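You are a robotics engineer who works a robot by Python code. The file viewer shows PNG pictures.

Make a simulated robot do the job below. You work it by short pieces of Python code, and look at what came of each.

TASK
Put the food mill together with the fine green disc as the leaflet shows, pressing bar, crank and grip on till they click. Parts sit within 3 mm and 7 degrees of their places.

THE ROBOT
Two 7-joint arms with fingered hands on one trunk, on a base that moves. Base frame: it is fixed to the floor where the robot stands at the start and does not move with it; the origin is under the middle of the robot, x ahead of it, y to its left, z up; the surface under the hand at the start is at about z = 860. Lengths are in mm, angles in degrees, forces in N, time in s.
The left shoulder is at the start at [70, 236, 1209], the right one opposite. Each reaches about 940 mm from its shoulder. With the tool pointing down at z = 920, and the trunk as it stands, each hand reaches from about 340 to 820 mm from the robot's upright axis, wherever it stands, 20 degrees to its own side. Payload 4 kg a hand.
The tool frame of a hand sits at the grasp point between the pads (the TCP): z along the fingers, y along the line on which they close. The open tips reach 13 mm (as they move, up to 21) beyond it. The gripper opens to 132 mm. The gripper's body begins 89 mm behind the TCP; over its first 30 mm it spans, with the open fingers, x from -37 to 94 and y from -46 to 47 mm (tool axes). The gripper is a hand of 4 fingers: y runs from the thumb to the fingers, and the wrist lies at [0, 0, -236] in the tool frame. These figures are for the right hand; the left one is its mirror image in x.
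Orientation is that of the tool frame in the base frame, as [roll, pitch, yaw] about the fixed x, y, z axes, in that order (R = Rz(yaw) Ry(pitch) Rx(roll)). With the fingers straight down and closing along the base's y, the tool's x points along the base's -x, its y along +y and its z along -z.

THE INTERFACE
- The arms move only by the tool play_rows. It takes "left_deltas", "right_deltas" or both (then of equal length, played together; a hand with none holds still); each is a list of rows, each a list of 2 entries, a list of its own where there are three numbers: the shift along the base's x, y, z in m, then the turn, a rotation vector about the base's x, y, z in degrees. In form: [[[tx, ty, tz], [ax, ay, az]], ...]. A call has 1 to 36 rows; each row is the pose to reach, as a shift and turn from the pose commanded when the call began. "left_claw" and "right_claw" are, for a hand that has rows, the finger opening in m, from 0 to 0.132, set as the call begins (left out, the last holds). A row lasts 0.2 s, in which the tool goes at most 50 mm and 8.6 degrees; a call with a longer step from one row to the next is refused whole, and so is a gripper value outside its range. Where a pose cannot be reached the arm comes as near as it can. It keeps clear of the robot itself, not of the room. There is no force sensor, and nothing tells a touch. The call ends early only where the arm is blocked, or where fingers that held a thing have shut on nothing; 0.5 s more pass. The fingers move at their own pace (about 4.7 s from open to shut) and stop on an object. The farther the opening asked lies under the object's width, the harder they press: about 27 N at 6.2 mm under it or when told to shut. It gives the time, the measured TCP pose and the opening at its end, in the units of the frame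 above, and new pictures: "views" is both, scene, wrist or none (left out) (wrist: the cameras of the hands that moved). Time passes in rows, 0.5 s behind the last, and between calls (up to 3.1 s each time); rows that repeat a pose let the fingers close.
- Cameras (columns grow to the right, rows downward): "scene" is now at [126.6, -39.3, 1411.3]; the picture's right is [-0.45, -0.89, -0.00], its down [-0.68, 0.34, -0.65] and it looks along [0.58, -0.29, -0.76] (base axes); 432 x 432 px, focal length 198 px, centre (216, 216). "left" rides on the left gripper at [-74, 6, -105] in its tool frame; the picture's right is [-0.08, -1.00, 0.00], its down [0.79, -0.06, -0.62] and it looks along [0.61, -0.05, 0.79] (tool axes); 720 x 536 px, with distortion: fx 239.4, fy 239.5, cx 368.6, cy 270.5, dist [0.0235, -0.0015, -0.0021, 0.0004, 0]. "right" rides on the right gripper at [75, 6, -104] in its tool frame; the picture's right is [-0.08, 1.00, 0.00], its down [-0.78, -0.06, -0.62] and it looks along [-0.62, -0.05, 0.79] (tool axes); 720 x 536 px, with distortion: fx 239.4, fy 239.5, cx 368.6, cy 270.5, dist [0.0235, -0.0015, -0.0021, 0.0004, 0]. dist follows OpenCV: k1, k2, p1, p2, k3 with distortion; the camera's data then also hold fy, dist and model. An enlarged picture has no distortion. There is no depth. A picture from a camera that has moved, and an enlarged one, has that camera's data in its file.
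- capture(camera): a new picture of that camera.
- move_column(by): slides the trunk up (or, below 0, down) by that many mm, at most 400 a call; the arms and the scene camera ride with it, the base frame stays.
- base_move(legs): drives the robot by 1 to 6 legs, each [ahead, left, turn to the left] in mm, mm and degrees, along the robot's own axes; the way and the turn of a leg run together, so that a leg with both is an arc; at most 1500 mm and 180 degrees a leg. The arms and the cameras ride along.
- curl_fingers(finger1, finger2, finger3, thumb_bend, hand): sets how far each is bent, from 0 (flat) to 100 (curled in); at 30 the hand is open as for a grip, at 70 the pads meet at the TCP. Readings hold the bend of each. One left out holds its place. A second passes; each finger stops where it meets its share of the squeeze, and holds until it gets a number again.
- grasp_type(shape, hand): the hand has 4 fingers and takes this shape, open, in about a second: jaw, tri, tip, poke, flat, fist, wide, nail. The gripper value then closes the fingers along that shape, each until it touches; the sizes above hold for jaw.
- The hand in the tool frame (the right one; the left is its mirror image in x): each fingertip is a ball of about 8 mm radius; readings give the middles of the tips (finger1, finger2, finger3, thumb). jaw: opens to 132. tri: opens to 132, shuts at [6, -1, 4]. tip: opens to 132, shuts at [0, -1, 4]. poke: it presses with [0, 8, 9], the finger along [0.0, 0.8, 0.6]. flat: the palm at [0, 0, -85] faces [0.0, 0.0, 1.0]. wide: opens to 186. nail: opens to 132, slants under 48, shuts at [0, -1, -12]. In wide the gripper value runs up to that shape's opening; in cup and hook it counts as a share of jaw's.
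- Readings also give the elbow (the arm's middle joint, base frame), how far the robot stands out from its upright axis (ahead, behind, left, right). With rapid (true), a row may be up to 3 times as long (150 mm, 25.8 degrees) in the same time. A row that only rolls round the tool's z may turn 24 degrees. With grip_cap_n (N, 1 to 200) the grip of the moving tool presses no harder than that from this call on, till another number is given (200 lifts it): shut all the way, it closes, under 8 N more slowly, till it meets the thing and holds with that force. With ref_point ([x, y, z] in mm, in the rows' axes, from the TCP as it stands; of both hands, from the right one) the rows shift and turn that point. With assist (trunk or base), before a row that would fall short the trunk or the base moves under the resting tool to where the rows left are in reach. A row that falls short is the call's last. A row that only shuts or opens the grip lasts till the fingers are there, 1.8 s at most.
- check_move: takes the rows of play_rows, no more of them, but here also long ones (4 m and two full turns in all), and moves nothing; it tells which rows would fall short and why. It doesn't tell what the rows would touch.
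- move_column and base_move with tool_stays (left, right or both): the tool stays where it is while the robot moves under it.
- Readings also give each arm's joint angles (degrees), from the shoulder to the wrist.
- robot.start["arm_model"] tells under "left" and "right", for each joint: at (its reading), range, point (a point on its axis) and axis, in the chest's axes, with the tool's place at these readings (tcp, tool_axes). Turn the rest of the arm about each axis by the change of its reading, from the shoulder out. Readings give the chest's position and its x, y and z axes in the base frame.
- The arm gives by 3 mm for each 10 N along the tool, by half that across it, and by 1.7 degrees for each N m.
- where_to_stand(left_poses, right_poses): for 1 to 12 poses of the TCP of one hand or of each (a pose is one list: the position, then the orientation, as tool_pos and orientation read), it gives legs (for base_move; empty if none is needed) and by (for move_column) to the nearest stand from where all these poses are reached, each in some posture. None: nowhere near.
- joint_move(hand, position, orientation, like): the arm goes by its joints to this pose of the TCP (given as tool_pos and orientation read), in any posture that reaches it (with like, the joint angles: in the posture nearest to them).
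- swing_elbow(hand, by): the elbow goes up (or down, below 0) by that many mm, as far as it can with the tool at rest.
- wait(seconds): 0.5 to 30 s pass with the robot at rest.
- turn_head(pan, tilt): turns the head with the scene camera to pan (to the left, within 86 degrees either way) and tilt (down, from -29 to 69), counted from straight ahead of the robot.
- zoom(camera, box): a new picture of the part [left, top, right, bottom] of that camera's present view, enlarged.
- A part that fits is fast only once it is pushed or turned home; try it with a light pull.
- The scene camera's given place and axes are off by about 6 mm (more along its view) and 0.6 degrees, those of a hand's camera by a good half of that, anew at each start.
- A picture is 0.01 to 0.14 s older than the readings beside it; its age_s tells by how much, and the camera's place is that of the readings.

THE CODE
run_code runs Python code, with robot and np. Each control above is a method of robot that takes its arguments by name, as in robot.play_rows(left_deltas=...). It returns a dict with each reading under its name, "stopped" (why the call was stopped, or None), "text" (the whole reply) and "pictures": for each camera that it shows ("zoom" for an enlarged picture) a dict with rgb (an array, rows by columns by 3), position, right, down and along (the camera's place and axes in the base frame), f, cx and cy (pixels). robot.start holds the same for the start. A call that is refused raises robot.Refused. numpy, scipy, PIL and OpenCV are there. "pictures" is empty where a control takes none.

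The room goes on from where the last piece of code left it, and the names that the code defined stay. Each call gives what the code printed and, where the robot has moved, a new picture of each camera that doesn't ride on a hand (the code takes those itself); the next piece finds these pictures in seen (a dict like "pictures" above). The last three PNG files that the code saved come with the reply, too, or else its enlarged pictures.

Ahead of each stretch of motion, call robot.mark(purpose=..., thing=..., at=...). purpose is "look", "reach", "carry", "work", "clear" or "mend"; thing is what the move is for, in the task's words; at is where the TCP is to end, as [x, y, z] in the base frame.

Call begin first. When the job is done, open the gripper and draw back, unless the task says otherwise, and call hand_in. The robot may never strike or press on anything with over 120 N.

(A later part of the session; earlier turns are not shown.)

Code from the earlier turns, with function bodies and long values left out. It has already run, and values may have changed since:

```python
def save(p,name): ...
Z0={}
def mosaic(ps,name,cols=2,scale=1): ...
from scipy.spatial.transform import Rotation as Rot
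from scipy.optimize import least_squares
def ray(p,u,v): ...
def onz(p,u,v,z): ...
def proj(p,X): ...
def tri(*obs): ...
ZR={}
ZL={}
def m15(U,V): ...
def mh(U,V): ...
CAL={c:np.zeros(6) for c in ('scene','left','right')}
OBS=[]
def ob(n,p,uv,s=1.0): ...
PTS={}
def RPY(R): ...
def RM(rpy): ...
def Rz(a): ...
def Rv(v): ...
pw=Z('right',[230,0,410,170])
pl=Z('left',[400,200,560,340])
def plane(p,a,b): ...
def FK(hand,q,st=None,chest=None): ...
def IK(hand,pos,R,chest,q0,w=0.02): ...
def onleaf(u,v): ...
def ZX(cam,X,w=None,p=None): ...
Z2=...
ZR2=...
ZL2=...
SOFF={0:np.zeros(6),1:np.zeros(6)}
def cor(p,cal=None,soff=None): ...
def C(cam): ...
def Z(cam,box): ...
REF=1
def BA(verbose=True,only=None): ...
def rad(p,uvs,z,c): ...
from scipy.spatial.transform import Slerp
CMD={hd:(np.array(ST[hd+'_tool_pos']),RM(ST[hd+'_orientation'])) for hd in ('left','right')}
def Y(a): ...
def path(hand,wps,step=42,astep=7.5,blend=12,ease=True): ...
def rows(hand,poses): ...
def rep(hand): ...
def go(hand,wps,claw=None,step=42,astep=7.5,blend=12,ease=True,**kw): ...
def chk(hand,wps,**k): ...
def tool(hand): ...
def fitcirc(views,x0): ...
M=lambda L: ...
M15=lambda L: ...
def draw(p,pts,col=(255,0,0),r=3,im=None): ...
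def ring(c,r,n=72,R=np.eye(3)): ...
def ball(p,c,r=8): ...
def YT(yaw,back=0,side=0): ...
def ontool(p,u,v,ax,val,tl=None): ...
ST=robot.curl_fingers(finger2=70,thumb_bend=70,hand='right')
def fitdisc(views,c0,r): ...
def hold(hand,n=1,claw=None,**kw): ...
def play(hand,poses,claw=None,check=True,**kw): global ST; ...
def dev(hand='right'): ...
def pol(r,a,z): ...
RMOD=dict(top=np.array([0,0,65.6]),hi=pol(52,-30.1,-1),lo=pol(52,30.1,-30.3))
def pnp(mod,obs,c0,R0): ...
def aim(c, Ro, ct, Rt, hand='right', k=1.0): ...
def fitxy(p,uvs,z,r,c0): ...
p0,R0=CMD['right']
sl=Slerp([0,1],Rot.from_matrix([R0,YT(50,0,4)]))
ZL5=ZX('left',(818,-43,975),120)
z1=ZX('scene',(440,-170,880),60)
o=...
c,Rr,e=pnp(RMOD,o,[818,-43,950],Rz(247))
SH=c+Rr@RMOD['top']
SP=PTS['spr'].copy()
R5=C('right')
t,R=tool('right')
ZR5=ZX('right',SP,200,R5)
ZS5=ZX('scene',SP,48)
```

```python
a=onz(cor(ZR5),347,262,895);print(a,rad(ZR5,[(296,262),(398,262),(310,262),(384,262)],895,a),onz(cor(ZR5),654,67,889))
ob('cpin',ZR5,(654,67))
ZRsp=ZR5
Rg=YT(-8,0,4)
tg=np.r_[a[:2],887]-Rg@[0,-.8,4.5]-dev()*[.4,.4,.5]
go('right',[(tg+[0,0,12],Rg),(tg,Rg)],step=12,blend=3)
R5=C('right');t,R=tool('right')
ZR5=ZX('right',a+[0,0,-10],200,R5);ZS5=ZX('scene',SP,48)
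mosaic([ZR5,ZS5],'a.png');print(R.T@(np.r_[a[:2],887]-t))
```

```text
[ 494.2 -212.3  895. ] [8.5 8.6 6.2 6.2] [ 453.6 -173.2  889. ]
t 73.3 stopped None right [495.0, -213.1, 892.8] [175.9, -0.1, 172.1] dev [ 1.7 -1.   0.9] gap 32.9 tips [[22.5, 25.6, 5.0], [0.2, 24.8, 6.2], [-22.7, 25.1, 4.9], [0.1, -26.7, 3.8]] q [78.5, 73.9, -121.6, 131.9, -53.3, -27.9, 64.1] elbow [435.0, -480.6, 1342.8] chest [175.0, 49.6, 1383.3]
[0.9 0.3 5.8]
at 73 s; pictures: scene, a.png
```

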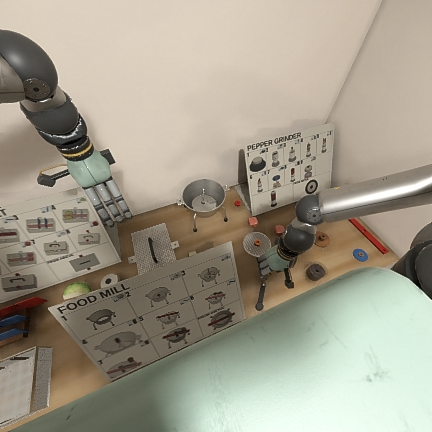

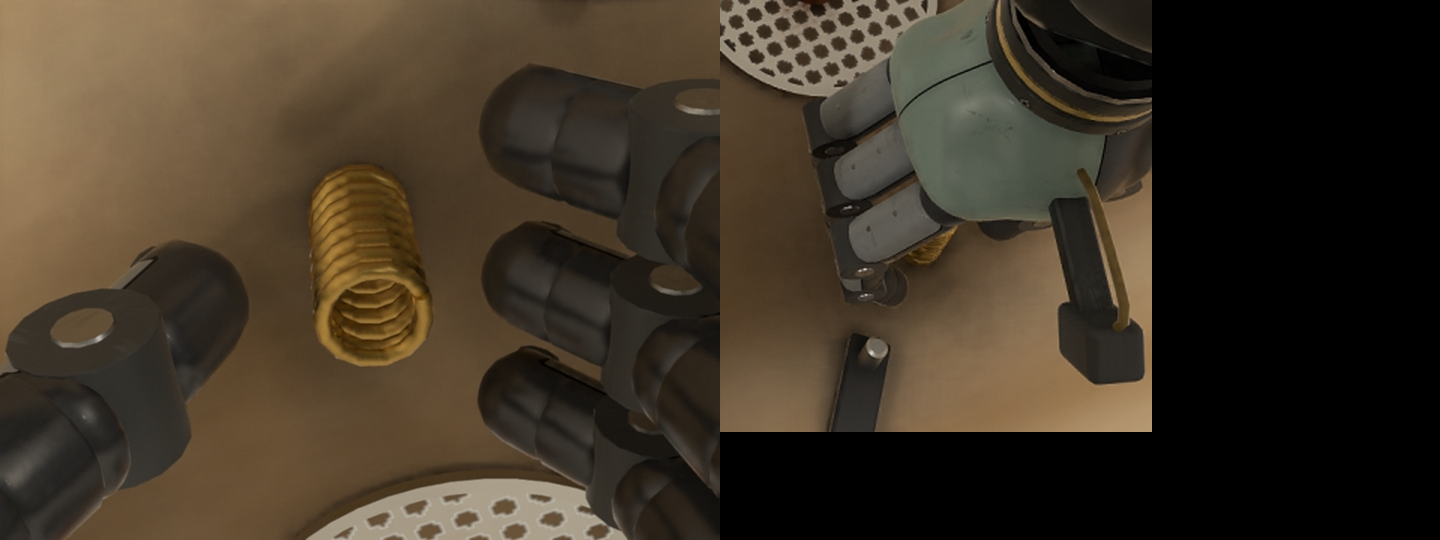

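```python
a2=onz(cor(ZR5),373,315,895);print(a2,R.T@(a2-t),tri((cor(ZR5),373,315),(cor(ZRsp),347,262)))
ZRsp2=ZR5;TLsp2=tool('right')
hold('right',1,claw=0,grip_cap_n=5)
R5=C('right');t,R=tool('right')
ZR5=ZX('right',a+[0,0,-10],200,R5);ZS5=ZX('scene',SP,48)
mosaic([ZR5,ZS5],'a.png')
```

```text
[ 495.9 -211.7  895. ] [-0.7  1.7 -2.1] (array([ 494.3, -212. ,  896.2]), array([0.8, 0.8]))
t 75.1 stopped None right [495.1, -212.8, 892.9] [175.9, 0.0, 172.2] dev [ 1.8 -0.7  1. ] gap 9.2 tips [[23.0, 6.8, 3.6], [0.1, 16.2, 6.3], [-23.2, 6.5, 5.2], [0.4, -15.2, 2.5]] q [78.5, 73.9, -121.6, 131.9, -53.3, -27.9, 64.1] elbow [435.0, -480.6, 1342.8] chest [174.8, 49.6, 1383.3]
at 75 s; pictures: scene, a.png
```

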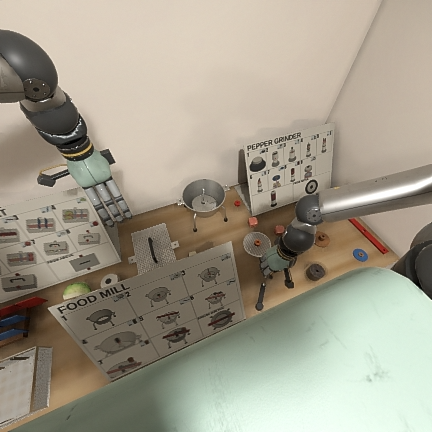

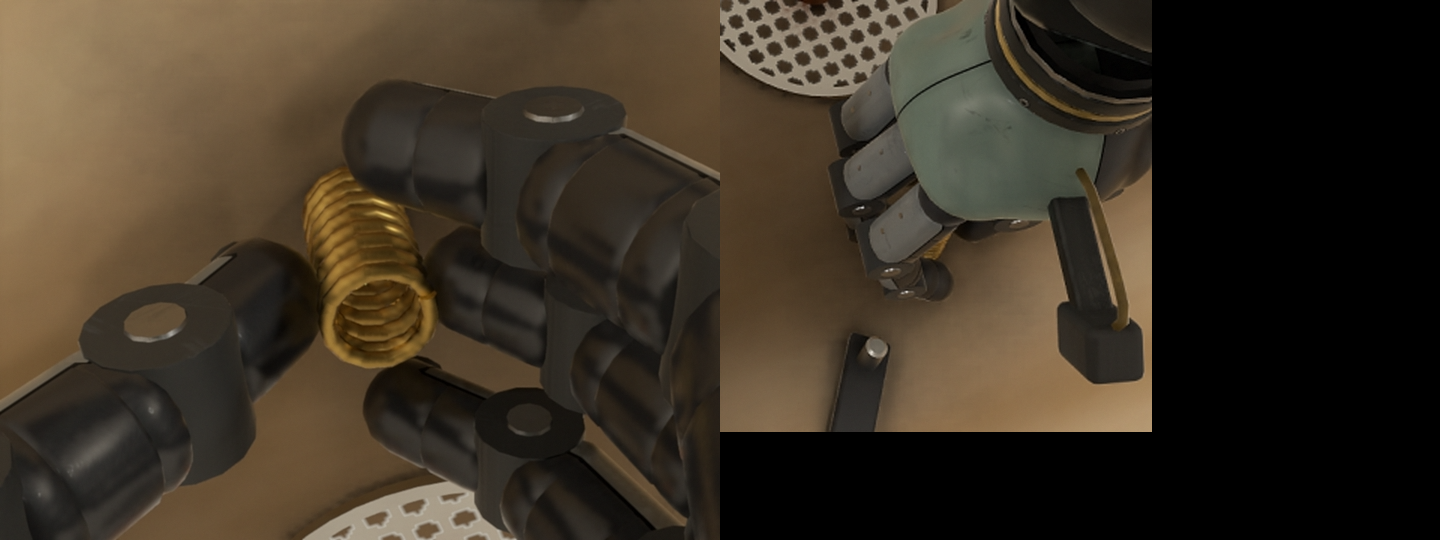

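```python
Rg=YT(10,0,7.5);sb=np.array([0,-2.9,30])
tg=SH+[0,0,8]-Rg@sb-[1,0,.7]
robot.mark(purpose='carry',thing='spring',at=[818,-43,981])
p0=CMD['right'][0]
go('right',[(p0+[2,0,45],None),((660,-160,1040),YT(2,0,6)),(tg+[-15,-10,16],Rg),(tg,Rg)],step=36,blend=12)
R5=C('right');t,R=tool('right')
ZR5=ZX('right',t+[0,0,-22],160,R5);ZS5=ZX('scene',t+[0,0,-30],30);ZL5=ZX('left',t+[0,0,-35],60)
mosaic([ZR5,ZL5,ZS5],'a.png')
```

```text
t 79.0 stopped None right [818.4, -45.5, 1052.4] [172.7, 0.1, -170.3] dev [ 1.1 -1.   0.1] gap 7.2 tips [[23.0, 5.0, 4.6], [0.4, 16.4, 5.1], [-22.2, 3.8, 4.0], [-0.2, -15.0, 4.0]] q [100.1, 28.6, -111.7, 75.4, -70.1, 17.6, 46.6] elbow [606.7, -268.2, 1425.6] chest [177.1, 51.6, 1382.0]
at 79 s; pictures: scene, a.png
```

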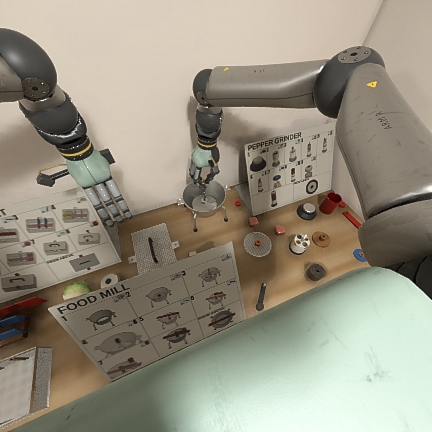

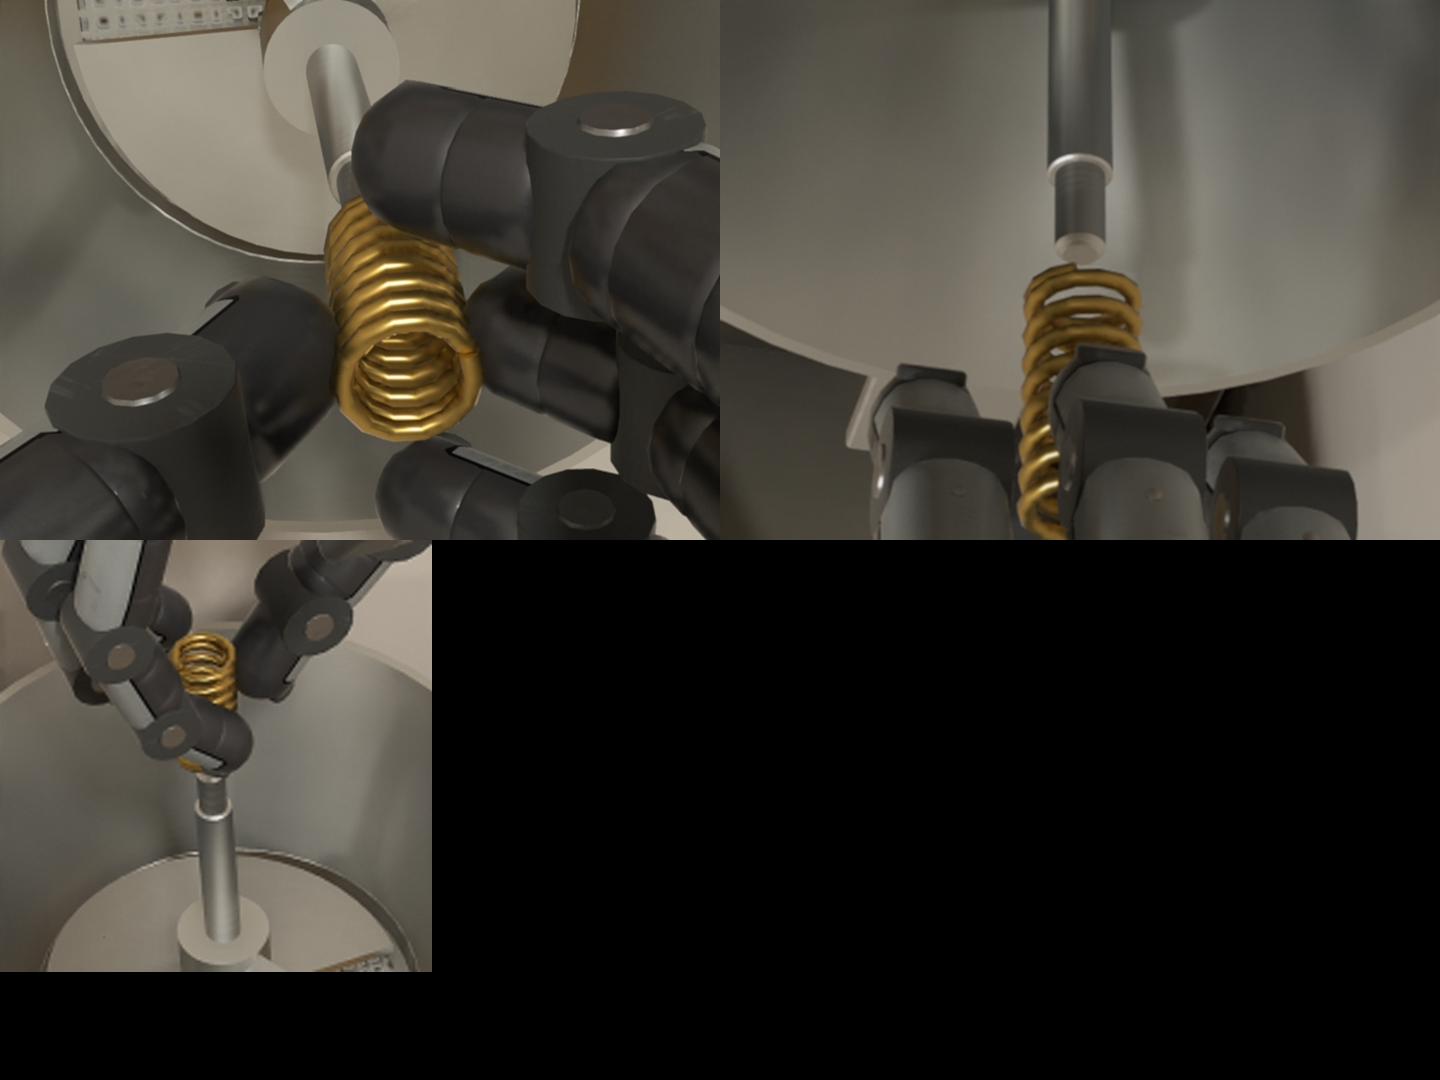

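```python
def fitcyl(obs,c0,r=None,tilt=True):
    def f(x):
        c=np.array([x[0],x[1],c0[2]]);ax=Rv([x[2],x[3],0])[:,2];res=[]
        for p,uvs,rr,w in obs:
            q=cor(p)
            for u,v in uvs:
                o,d=ray(q,u,v);n=np.cross(d,ax);n/=np.linalg.norm(n);res.append((abs((o-c)@n)-rr)*w)
        return np.r_[res,x[2:]*(.01 if tilt else 10)]
    s=least_squares(f,[c0[0],c0[1],0,0]);return s.x,s.fun.round(1)
print('spring',fitcyl([(ZR5,[(325,245),(329,300),(336,385),(462,275),(483,380)],8.5,1),(ZL5,M([(1024,300),(1141,300),(1019,415),(1141,335)]),8.6,1),(ZS5,[(172,115),(236,115),(237,160)],8.5,.5)],[818,-43,1023]))
print('shaft',fitcyl([(ZR5,[(306,75),(358,65),(329,178)],5,1),(ZL5,M([(1047,168),(1113,168),(1049,10),(1110,10)]),5,1),(ZS5,[(195,270),(233,270),(206,390),(241,388)],5,.5)],[818,-43,1015]))
print(tri((cor(ZR5),409,380),(cor(ZS5),204,115)))
```

```text
spring (array([817.7, -40.8,   3.5,   0.4]), array([ 0.2, -0. , -0.4,  0.3, -0.3, -0.1, -0. ,  0. , -0. , -0.3, -0.1,  0.1,  0. ,  0. ]))
shaft (array([817.9, -42.2,  -0.2,   0.1]), array([-0. ,  0.1, -0.2,  0. ,  0.1, -0.1, -0. , -0.2,  0.2, -0.1,  0.1, -0. ,  0. ]))
(array([ 817.7,  -43. , 1058.3]), array([0.2, 0.2]))
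at 79 s; pictures: none, as the robot has not moved
```

```python
p_,R_=aim(np.array([817.7,-40.8,1023]),Rv([3.5,.4,0]),[817.9,-42.2,1020],np.eye(3))
go('right',[(p_,R_),(p_+[0,0,-13],None)],step=5,astep=4,blend=1)
R5=C('right');t,R=tool('right')
ZR5=ZX('right',t+[0,0,-22],160,R5);ZS5=ZX('scene',t+[0,0,-30],30);ZL5=ZX('left',t+[0,0,-35],60)
mosaic([ZR5,ZL5,ZS5],'a.png')
```

```text
t 80.5 stopped None right [818.1, -43.5, 1037.4] [175.9, -0.4, -170.3] dev [0.8 0.6 0.9] gap 7.2 tips [[23.0, 5.0, 4.6], [0.4, 16.4, 5.1], [-22.2, 3.8, 4.0], [-0.2, -15.0, 4.0]] q [99.0, 25.7, -113.0, 73.5, -70.9, 16.0, 47.2] elbow [613.6, -249.6, 1419.5] chest [177.0, 51.6, 1382.0]
at 81 s; pictures: scene, a.png
```

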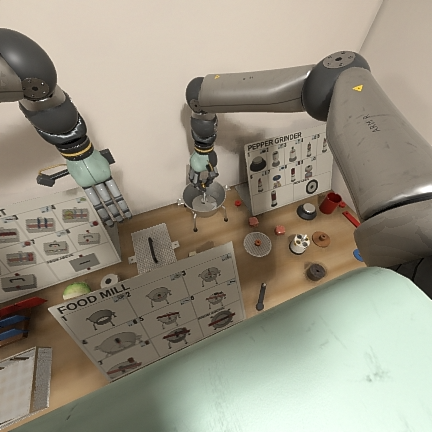

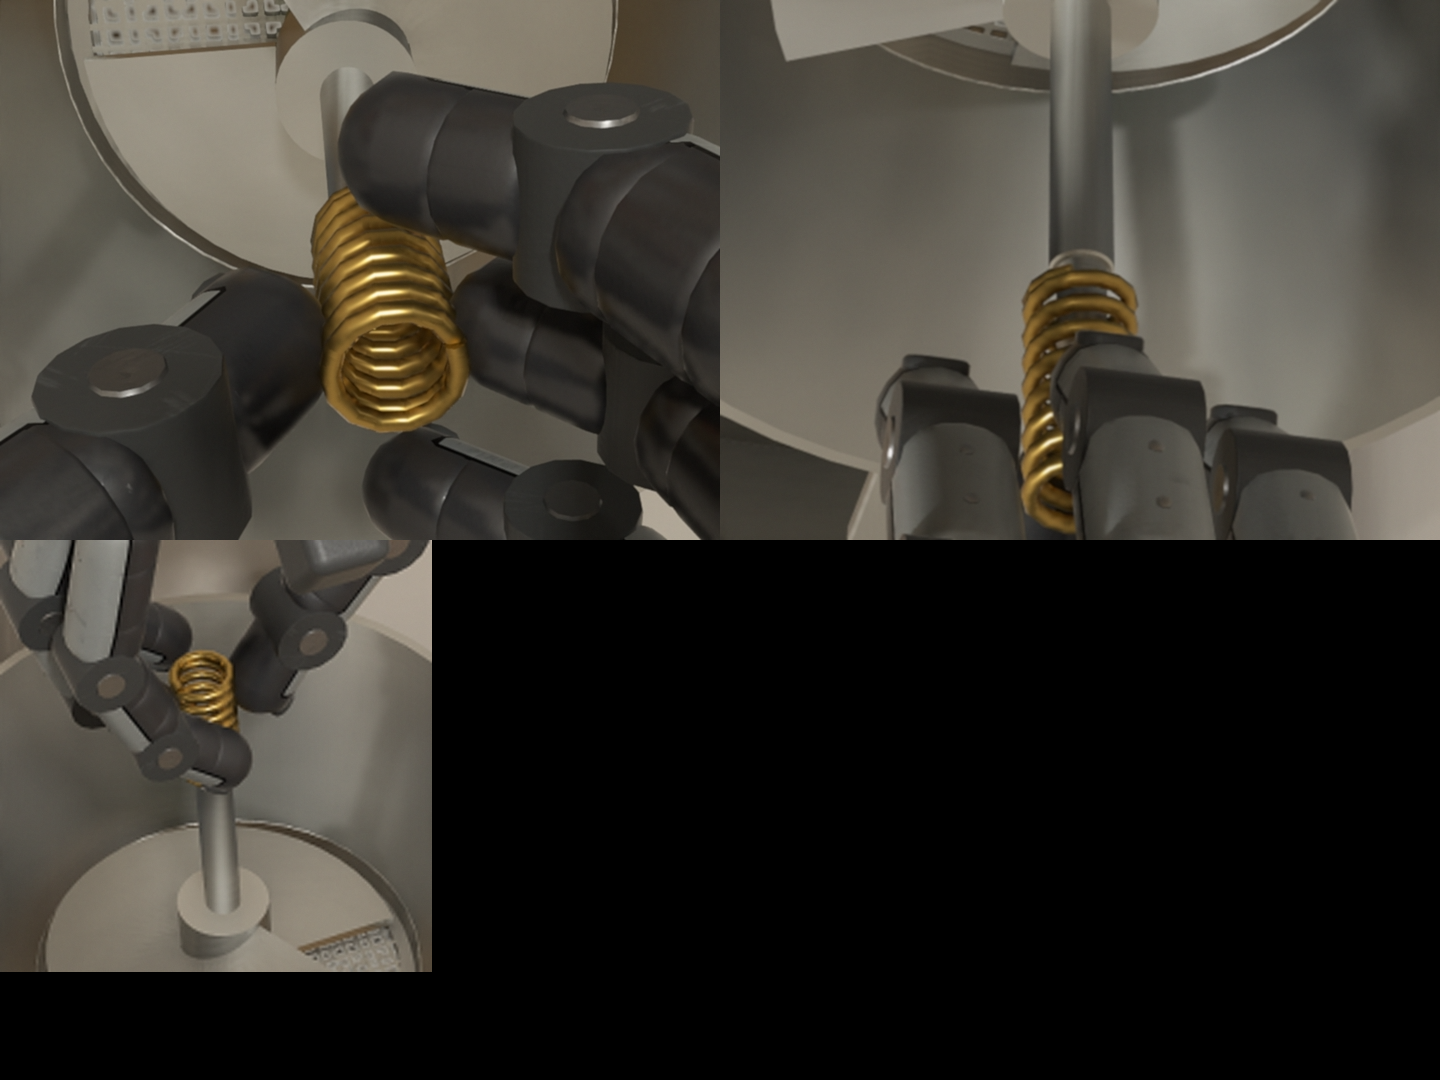

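```python
p0=CMD['right'][0]
go('right',[(p0+[0.2,0,-57],None)],step=9)
R5=C('right');t,R=tool('right')
ZR5=ZX('right',t+[0,0,-5],240,R5);ZS5=ZX('scene',t+[0,0,-10],30);ZL5=ZX('left',t+[0,0,-15],70)
mosaic([ZR5,ZL5,ZS5],'a.png')
```

```text
t 82.6 stopped None right [818.5, -43.2, 980.2] [175.9, -0.5, -170.3] dev [1.  0.9 0.7] gap 7.3 tips [[23.0, 5.0, 4.6], [0.4, 16.4, 5.1], [-22.2, 3.8, 4.0], [-0.2, -15.0, 4.0]] q [93.0, 24.3, -114.0, 70.0, -66.6, 13.3, 45.8] elbow [614.2, -239.9, 1385.7] chest [177.0, 51.6, 1382.0]
at 83 s; pictures: scene, a.png
```

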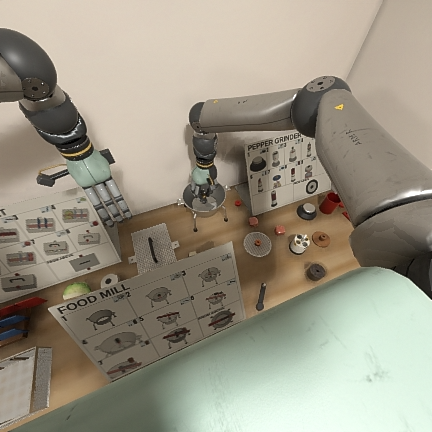

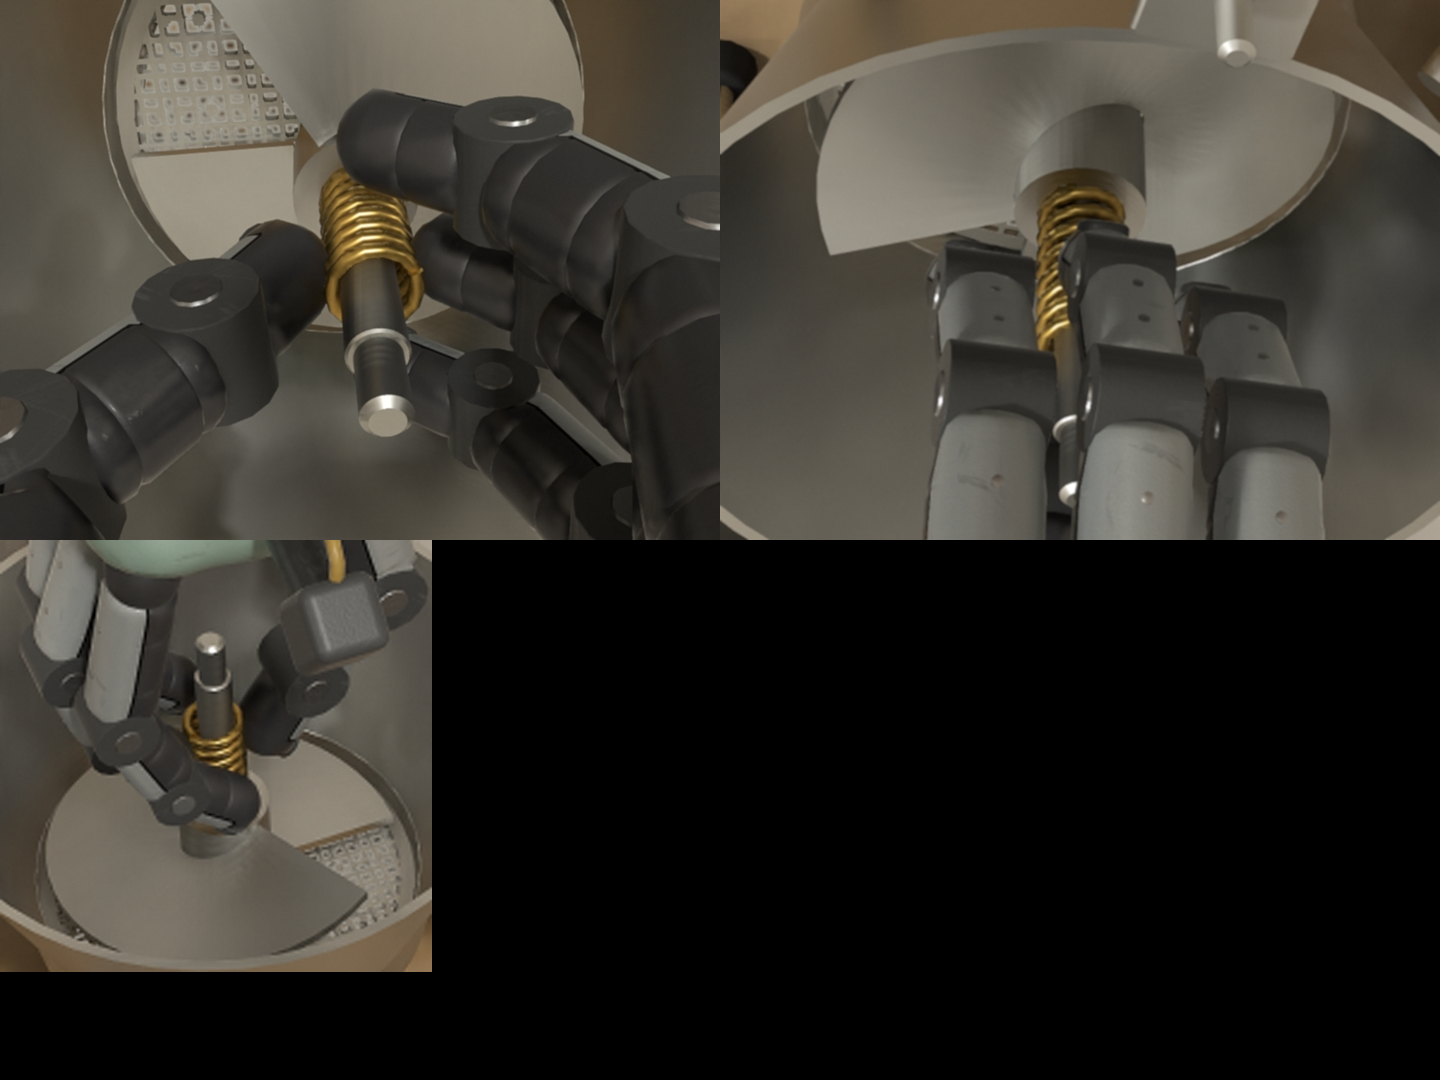

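```python
BA(only=['bar0','bar1','bar2','pinL','pinR','blue','cpin','chub'])
A,B=plane(pw,(253,0),(358,360)),plane(pl,(426,86),(288,540))
for x in (300,563): print('wall',np.linalg.solve(np.array([A[0],B[0],[1,0,0]]),[A[1],B[1],x]))
print('table edge',onz(cor(ZR2['bar']),198,0,862),onz(cor(ZR2['bar']),385,539,862))
print('tube',tri((cor(Z0['rotor']),*m15(366,727)),(cor(Z2['rotor']),*m15(898,720))))
zb=PTS['bar1'][2]
c1=onz(cor(ZR['bar']),202,95,zb);c2=onz(cor(ZR['bar']),244,82,zb);print('corners',c1,c2,np.linalg.norm(c1-c2))
c1=onz(cor(ZR2['bar']),402,423,zb);c2=onz(cor(ZR2['bar']),440,418,zb);print('corners',c1,c2,np.linalg.norm(c1-c2))
for p,a,b in ((ZL['rotor'],mh(536,1059),mh(521,1053)),(Z0['bar'],m15(1187,1099),m15(1183,1112)),(ZL2['rotor'],mh(347,991),mh(339,985))):
    T_=onz(cor(p),*a,zb);o,d=ray(cor(p),*b);s=(T_-o)[:2]@d[:2]/(d[:2]@d[:2]);print('bottom',o+s*d,T_)
cam=dict(position=np.array([75,6,-104.]),right=np.array([-.079,.997,0]),down=np.array([-.785,-.062,-.616]),along=np.array([-.614,-.049,.788]),f=239.4,cx=368.6,cy=270.5,dist=R5['dist'],cam='right',stand=1)
I=(np.zeros(3),np.eye(3))
for nm,uv,x in (('thumb PIP 132',(200,312),12),('thumb DIP 132',(211,262),10),('thumb PIP 42',(205,310),12),('thumb DIP 42',(281,259),10),('thumb PIP 36',(210,309),12),('f PIP 132',(579,237),33),('f DIP 132',(554,190),32),('f PIP 36',(540,230),33),('f DIP 36',(467,194),32)):
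    print(nm,ontool(cam,*uv,0,x,I))
```

```text
scene [5.23, 0.25, 8.28, 0.54, -0.15, 0.32] [0.73, 1.47, 1.25, 0.08, 0.05, 0.04]
left [2.02, -0.62, -3.43, -0.03, 0.31, -0.08] [0.52, 1.07, 1.24, 0.06, 0.05, 0.03]
right [-0.46, 4.88, 3.53, -0.03, 0.02, 0.23] [0.3, 0.94, 1.17, 0.04, 0.04, 0.04]
stand 0 [0.33, -0.37, -0.42, 0.01, 0.02, 0.06]
bar0 [ 469.7 -676.7  867.6] sd [0.5 0.7 1.7] res [1.  0.3 0.7 0.8 0.3]
bar1 [ 564.  -658.4  868. ] sd [0.5 0.6 1.7] res [0.6 0.3 0.4 0.3 0.3]
bar2 [ 658.5 -641.   867.9] sd [0.5 0.6 1.7] res [0.6 0.2 0.4 0.2 0.2]
blue [ 475.8 -578.8  867.3] sd [0.4 0.4 1.6] res [0.8 0.4 0.2 0.7 0.7 0.6]
chub [ 396.2 -133.7  880.3] sd [0.3 0.3 1.6] res [0.4 1.2 0.5 0.6 0.4 0.9]
cpin [ 454.7 -172.3  886. ] sd [0.2 0.3 1.5] res [0.5 0.9 0.6 0.6 0.6 0.3 0.7]
pinL [805.4  52.7 997.3] sd [0.4 0.3 1.5] res [0.6 1.3 1.6 1.  0.8 1.1 0.2 0.6 0.5]
pinR [ 830.5 -138.2  998.2] sd [0.3 0.3 1.6] res [0.7 1.6 0.1 0.  0.8 0.  0.5 0.9]
wall [ 300.  -749.6   91.2]
wall [ 563.  -713.2   92. ]
table edge [ 507.6 -707.6  862. ] [ 737.4 -676.6  862. ]
tube (array([ 705.8, -571.3,  940.8]), array([0.5, 0.5]))
corners [ 460.8 -689.7  868. ] [ 456.4 -667.3  868. ] 22.83227859088155
corners [ 672.6 -649.5  868. ] [ 668.8 -627.2  868. ] 22.60746422828541
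bottom [ 455.8 -666.9  860.5] [ 455.7 -666.9  868. ]
bottom [ 455.9 -666.1  860.8] [ 456.8 -665.6  868. ]
bottom [ 455.9 -667.7  861.2] [ 456.2 -667.8  868. ]
thumb PIP 132 [ 12.  -57.1 -48. ]
thumb DIP 132 [ 10.  -71.9 -14.6]
thumb PIP 42 [ 12.  -55.8 -47.2]
thumb DIP 42 [ 10.  -39.1 -16. ]
thumb PIP 36 [ 12.  -54.2 -46.8]
f PIP 132 [ 33.   56.2 -50.1]
f DIP 132 [ 32.   69.8 -16.8]
f PIP 36 [ 33.   49.4 -45.2]
f DIP 36 [ 32.   40.2 -13.2]
at 83 s; pictures: none, as the robot has not moved
```

```python
import inspect
def BA(verbose=True,only=None):
    names=sorted({o[0] for o in OBS});names=[n for n in names if sum(o[0]==n for o in OBS)>1]
    cams=list(CAL);sts=[s for s in SOFF if s!=REF];N=18+6*len(sts)
    X0=[tri(*[(cor(o[1]),o[2],o[3]) for o in OBS if o[0]==n])[0] for n in names]
    x0=np.r_[np.concatenate([CAL[c] for c in cams]),np.concatenate([SOFF[s] for s in sts]),np.concatenate(X0)]
    sg=dict(scene=np.array([4,4,7,.4,.4,.4]),left=np.array([2.5,2.5,3,.25,.25,.25]),right=np.array([2.5,2.5,3,.25,.25,.25]))
    O=[o for o in OBS if o[0] in names]
    def res(x,raw=False):
        cal={c:x[6*i:6*i+6] for i,c in enumerate(cams)};X=dict(zip(names,x[N:].reshape(-1,3)))
        so={s:x[18+6*i:24+6*i] for i,s in enumerate(sts)};so[REF]=np.zeros(6)
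        r=[];cache={}
        for n,p,u,v,s in O:
            if id(p) not in cache: cache[id(p)]=cor(p,cal,so)
            o,d=ray(cache[id(p)],u,v);w=X[n]-o;e=w-d*(w@d)
            r.append(e if raw else e/(s*np.hypot(.5,np.linalg.norm(w)*.0006)))
        if raw: return r
        return np.r_[np.concatenate(r),np.concatenate([cal[c]/sg[c] for c in cams]),np.concatenate([so[s]/np.array([3,3,.3,.03,.03,.3]) for s in sts]),(X['green'][2]-877.8)/.4]
    s=least_squares(res,x0)
    for i,c in enumerate(cams):
        CAL[c]=s.x[6*i:6*i+6]
        if verbose: print(c,np.round(CAL[c],2).tolist())
    SOFF[REF]=np.zeros(6)
    for i,c in enumerate(sts): SOFF[c]=s.x[18+6*i:24+6*i];print('stand',c,SOFF[c].round(2).tolist())
    rr=res(s.x,True)
    for i,n in enumerate(names):
        PTS[n]=s.x[N+3*i:N+3+3*i]
        if verbose and (only is None or n in only): print(n,PTS[n],'res',np.array([np.linalg.norm(e) for e,o in zip(rr,O) if o[0]==n]))
BA(only=['bar0','bar1','bar2','pinL','pinR','cpin','chub','gseat'])
d=PTS['bar2']-PTS['bar0'];byaw=np.degrees(np.arctan2(d[1],d[0]));print(byaw,np.linalg.norm(d))
nb=Rz(byaw)[:,1];tb=PTS['bar1']+nb*35;tb[2]=908;print(tb)
robot.mark(purpose='clear',thing='spring',at=[817,-44,1040])
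p0,R0=CMD['right']
play('right',[(p0+[0,0,dz],R0) for dz in (0,0,3,12,30,50,62)],claw=40)
ZS5=ZX('scene',(818,-43,975),56);ZL5=ZX('left',(818,-43,975),120)
robot.mark(purpose='reach',thing='bar',at=[tb[0],tb[1],875])
go('right',[((700,-290,1010),Y(10)),((610,-480,955),Y(byaw)),(tb+[0,8,12],None),(tb,None)],claw=102,blend=14)
R5=C('right');t,R=tool('right')
ZR5=ZX('right',PTS['bar1'],360,R5);z1=ZX('scene',tb+[0,0,60],130)
mosaic([R5,ZR5,z1,ZL5],'a.png')
```

```text
scene [4.98, -0.89, 7.1, 0.52, -0.14, 0.31]
left [1.96, 0.31, -4.58, -0.04, 0.31, -0.09]
right [-0.41, 5.8, 2.05, -0.04, 0.04, 0.22]
stand 0 [0.42, -0.28, -0.34, 0.0, 0.03, 0.04]
bar0 [ 469.7 -676.5  869.2] res [0.9 0.4 0.7 0.6 0.3]
bar1 [ 564.  -658.3  869.6] res [0.5 0.3 0.4 0.3 0.2]
bar2 [ 658.5 -640.9  869.6] res [0.5 0.3 0.4 0.2 0.3]
chub [ 396.2 -133.6  882.1] res [0.5 1.2 0.5 0.6 0.4 0.8]
cpin [ 454.7 -172.1  887.9] res [0.5 0.7 0.5 0.5 0.5 0.2 1.1]
gseat [818.9 -43.2 927.8] res [0.1 0.5 0.6]
pinL [805.3  52.7 999.1] res [0.5 1.3 1.3 0.9 0.8 1.1 0.2 0.6 0.4]
pinR [ 830.5 -138.1  999.7] res [0.6 1.5 0.1 0.1 0.8 0.2 0.4 1.2]
10.68124484396754 192.22347327369127
[ 557.5 -623.9  908. ]
t 85.9 stopped None right [817.6, -43.9, 1041.5] [175.9, -0.5, -170.3] dev [ 0.1  0.2 -0. ] gap 38.8 tips [[22.7, 27.8, 5.3], [-0.2, 28.7, 6.4], [-23.9, 27.8, 4.8], [0.9, -30.9, 3.6]] q [99.7, 25.8, -113.3, 73.9, -71.0, 16.6, 47.4] elbow [608.8, -249.5, 1426.0] chest [177.0, 50.9, 1381.7]
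t 90.3 stopped None right [559.3, -624.7, 908.0] [-180.0, -0.2, -169.4] dev [ 1.8 -0.8  0. ] gap 100.2 tips [[22.7, 59.0, 4.7], [-0.4, 58.2, 4.9], [-22.8, 59.2, 4.4], [-0.6, -60.9, 3.2]] q [92.0, 92.3, -125.8, 72.0, -57.5, 9.6, -19.9] elbow [333.1, -517.1, 1366.4] chest [173.9, 47.7, 1384.6]
at 90 s; pictures: scene, a.png
```

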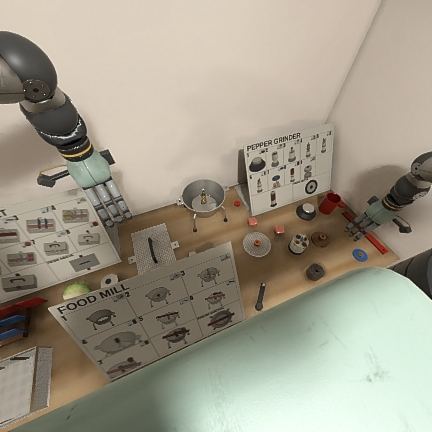

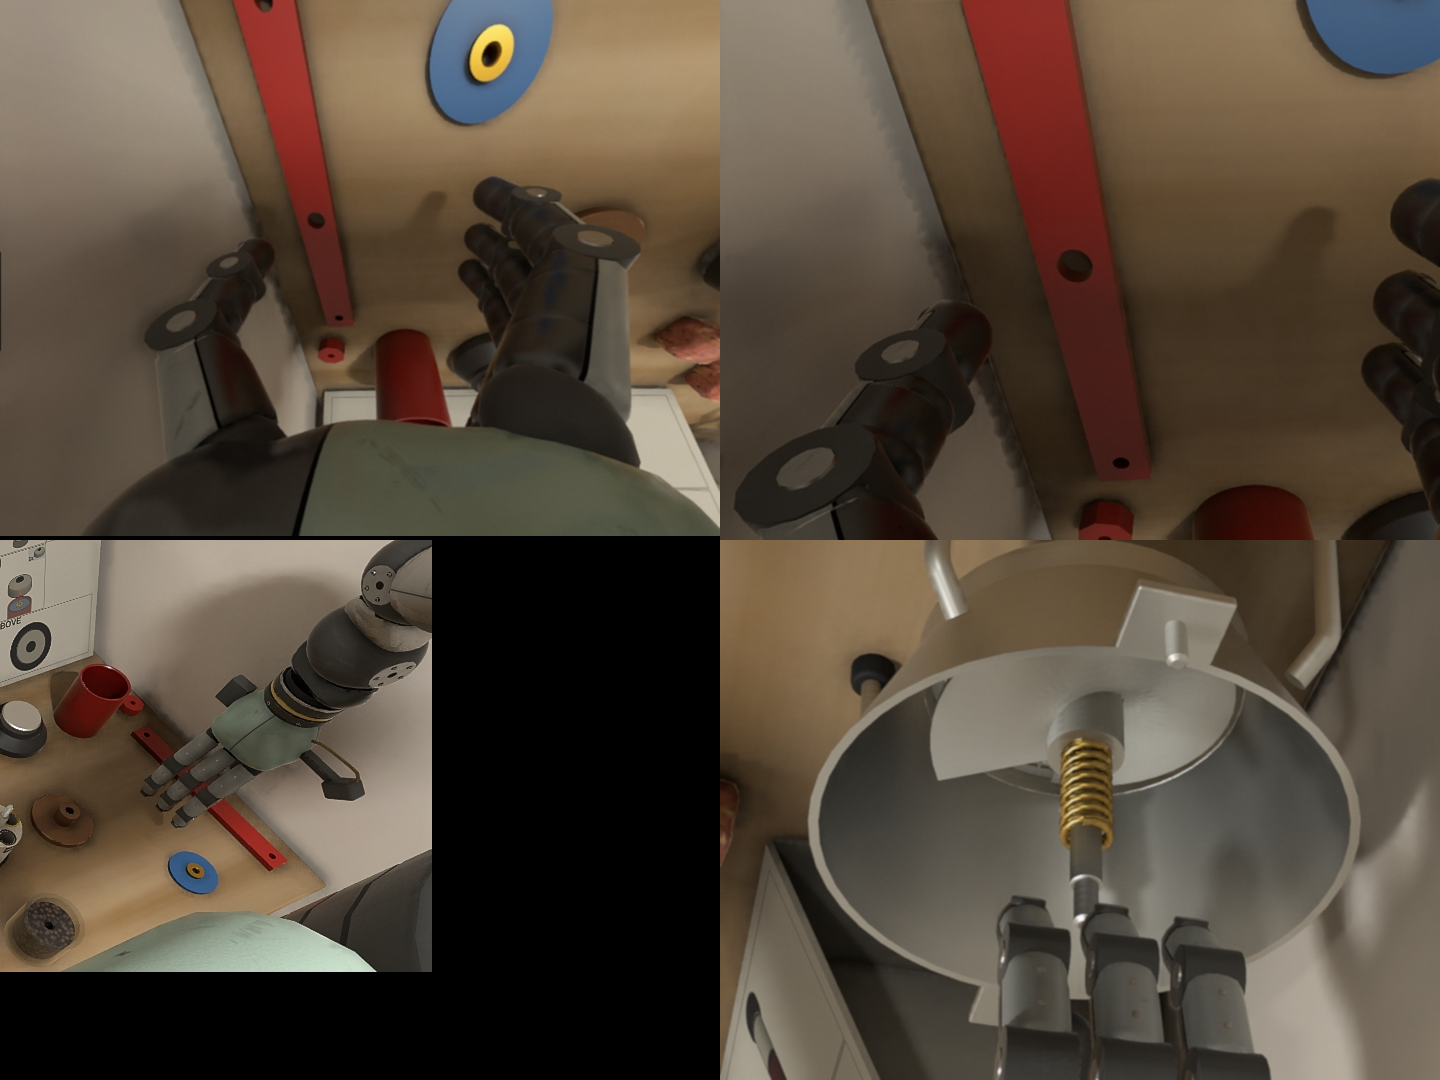

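```python
for p,uv in ((R5,(264,1)),(ZR5,mh(1075,265)),(ZR5,mh(1121,463))):
    a=onz(cor(p),*uv,869.6);print(a,R.T@(a-t))
for uv in ((968,20),(1040,265),(1060,20),(1108,265)):
    a=onz(cor(ZR5),*mh(*uv),869.6);print('edge',R.T@(a-t))
for uv in ((866,0),(955,265)):
    a=onz(cor(ZR5),*mh(*uv),862.5);print('table edge',R.T@(a-t))
print('knuckle',ontool(R5,181,321,0,12),ontool(R5,145,340,0,12))
print('hole r',rad(ZR5,M([(1057,265),(1093,265)]),869.6,onz(cor(ZR5),*mh(1075,265),869.6)),rad(ZR5,M([(1112.5,463),(1129.5,463)]),869.6,onz(cor(ZR5),*mh(1121,463),869.6)))
```

```text
[ 469.9 -676.6  869.6] [ 97.3 -34.5  38.7]
[ 563.3 -658.9  869.6] [  2.3 -34.4  38.4]
[ 658.2 -641.1  869.6] [-94.3 -34.4  38.1]
edge [ 68.1 -46.5  38.6]
edge [  3.2 -45.7  38.4]
edge [ 66.4 -24.3  38.6]
edge [  1.4 -23.7  38.4]
table edge [ 73.9 -72.9  45.8]
table edge [  2.2 -77.   45.5]
knuckle [ 12.  -62.6 -52.3] [ 12.  -69.5 -59.3]
hole r [5.8 5.8] [3.8 3.8]
at 90 s; pictures: none, as the robot has not moved
```

```python
tg=CMD['right'][0]+R@[2,2,0];tg[2]=875.8
go('right',[(tg,YT(byaw,0,.5))],step=10)
hold('right',1,claw=30,grip_cap_n=7)
R5=C('right');t,R=tool('right')
ZR5=ZX('right',t+[0,0,-5],300,R5);z1=ZX('scene',t+[0,0,0],72)
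mosaic([R5,ZR5,z1],'a.png')
```

```text
t 91.8 stopped None right [556.1, -621.8, 876.4] [179.4, 0.0, -169.4] dev [0.9 0.5 0.6] gap 100.2 tips [[22.7, 59.0, 4.7], [-0.4, 58.2, 4.9], [-22.8, 59.2, 4.4], [-0.6, -60.9, 3.2]] q [86.8, 88.8, -129.5, 70.2, -48.9, 13.6, -16.1] elbow [351.0, -511.3, 1364.4] chest [174.0, 47.8, 1384.6]
t 93.9 stopped None right [556.0, -621.8, 876.5] [179.4, 0.0, -169.4] dev [0.8 0.5 0.7] gap 32.0 tips [[23.1, 21.9, 5.2], [-0.5, 21.3, 5.6], [-22.9, 22.0, 4.7], [-0.6, -25.0, 3.3]] q [86.8, 88.8, -129.5, 70.3, -48.9, 13.6, -16.1] elbow [349.0, -513.7, 1364.0] chest [173.9, 47.8, 1384.6]
at 94 s; pictures: scene, a.png
```

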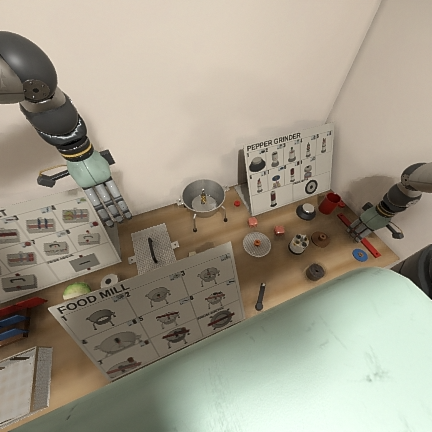

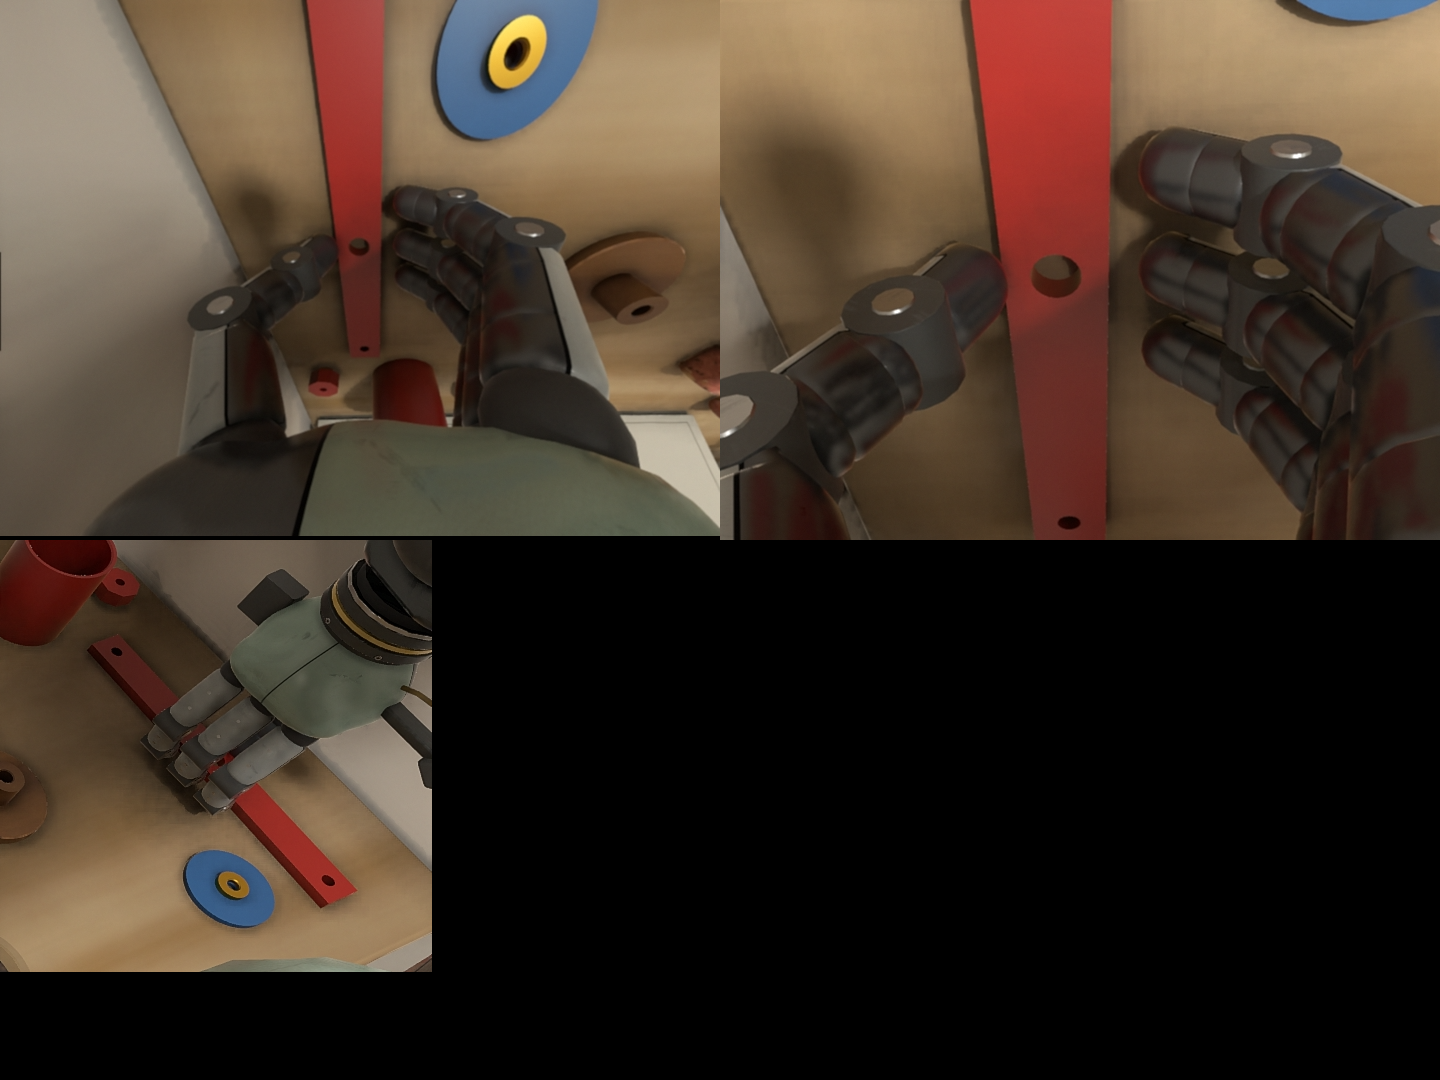

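```python
tg2=tg.copy();tg2[2]=873.6;Rg=YT(byaw,0,2.8)
play('right',[((tg+tg2)/2,YT(byaw,0,1.7)),(tg2,Rg)])
hold('right',1,claw=0,grip_cap_n=7.5)
R5=C('right');t,R=tool('right')
ZR5=ZX('right',t+[0,0,-5],300,R5);z1=ZX('scene',t+[0,0,0],72)
mosaic([ZR5,z1],'a.png');print(np.array(ST['right_fingertips'])@R.T+t)
```

```text
t 94.8 stopped None right [556.6, -622.8, 875.7] [177.5, 0.2, -169.4] dev [ 1.4 -0.5  2.1] gap 29.2 tips [[23.1, 23.0, 4.5], [0.0, 23.4, 5.1], [-23.0, 23.1, 6.3], [0.4, -25.2, 3.4]] q [85.8, 87.6, -129.9, 67.6, -48.4, 17.6, -16.7] elbow [358.0, -510.2, 1363.7] chest [174.0, 48.8, 1385.2]
t 96.1 stopped None right [556.7, -623.3, 875.8] [177.5, 0.1, -169.4] dev [ 1.5 -1.   2.2] gap 18.1 tips [[23.0, 15.8, 4.8], [0.5, 14.8, 4.5], [-23.2, 14.6, 5.4], [0.7, -22.5, 4.1]] q [85.8, 87.5, -129.9, 67.4, -48.5, 17.6, -16.8] elbow [358.0, -510.2, 1363.7] chest [174.0, 48.7, 1385.1]
[[ 531.2 -611.8  871.7]
 [ 553.5 -608.7  871.9]
 [ 576.8 -604.5  871.1]
 [ 560.1 -645.3  870.7]]
at 96 s; pictures: scene, a.png
```

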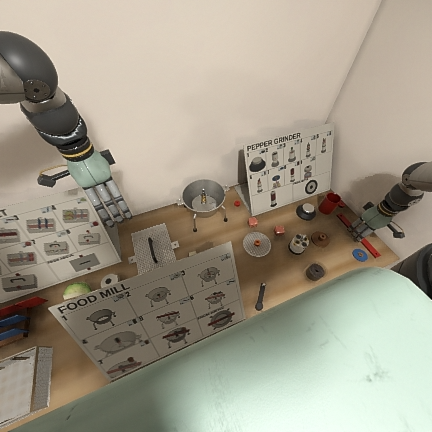

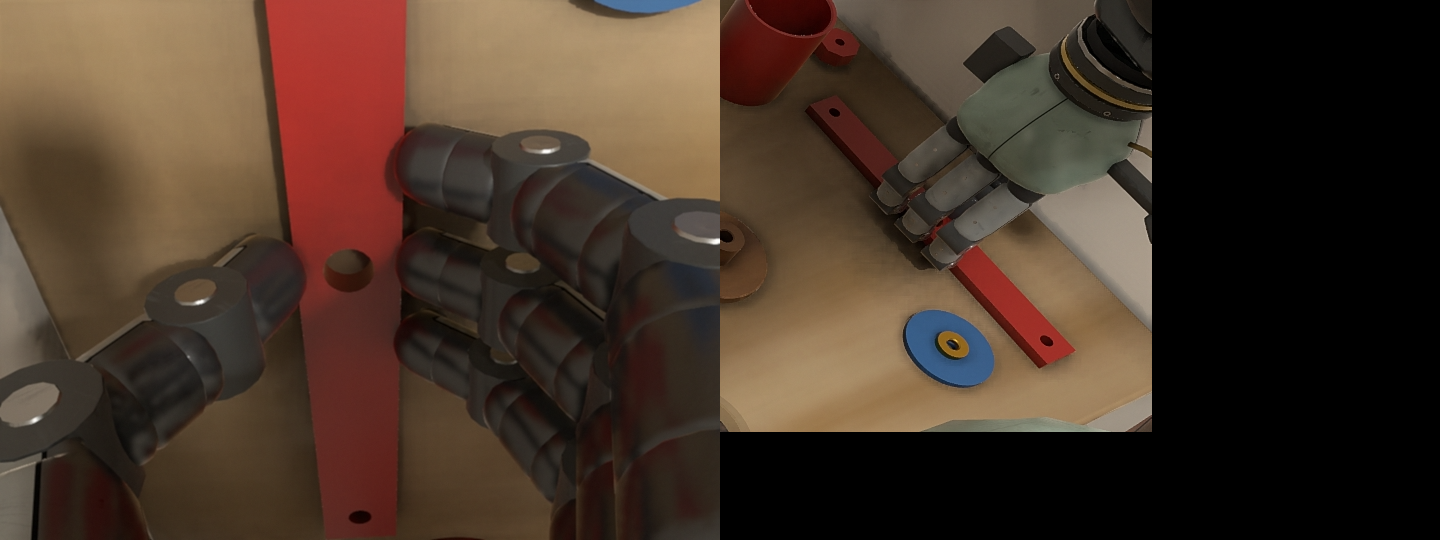

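```python
ZRbar0=ZR5;TLbar0=tool('right')
robot.mark(purpose='carry',thing='bar',at=[815,-43,1000])
p0=CMD['right'][0]
go('right',[(p0+[0,0,8],None),(p0+[-1,4,26],None)],step=7,blend=2)
R5=C('right');t,R=tool('right')
ZR5=ZX('right',t+[0,0,-5],300,R5);z1=ZX('scene',t+[0,0,0],72)
mosaic([ZR5,z1],'a.png')
```

```text
t 97.8 stopped None right [554.9, -618.2, 897.8] [177.2, 0.2, -169.4] dev [ 0.7  0.1 -1.8] gap 16.3 tips [[23.6, 13.6, 5.0], [0.1, 13.4, 5.0], [-24.0, 12.7, 5.0], [0.0, -16.9, 1.7]] q [89.2, 91.1, -125.9, 70.4, -55.7, 14.2, -19.8] elbow [340.3, -513.1, 1368.6] chest [173.9, 47.9, 1385.3]
at 98 s; pictures: scene, a.png
```

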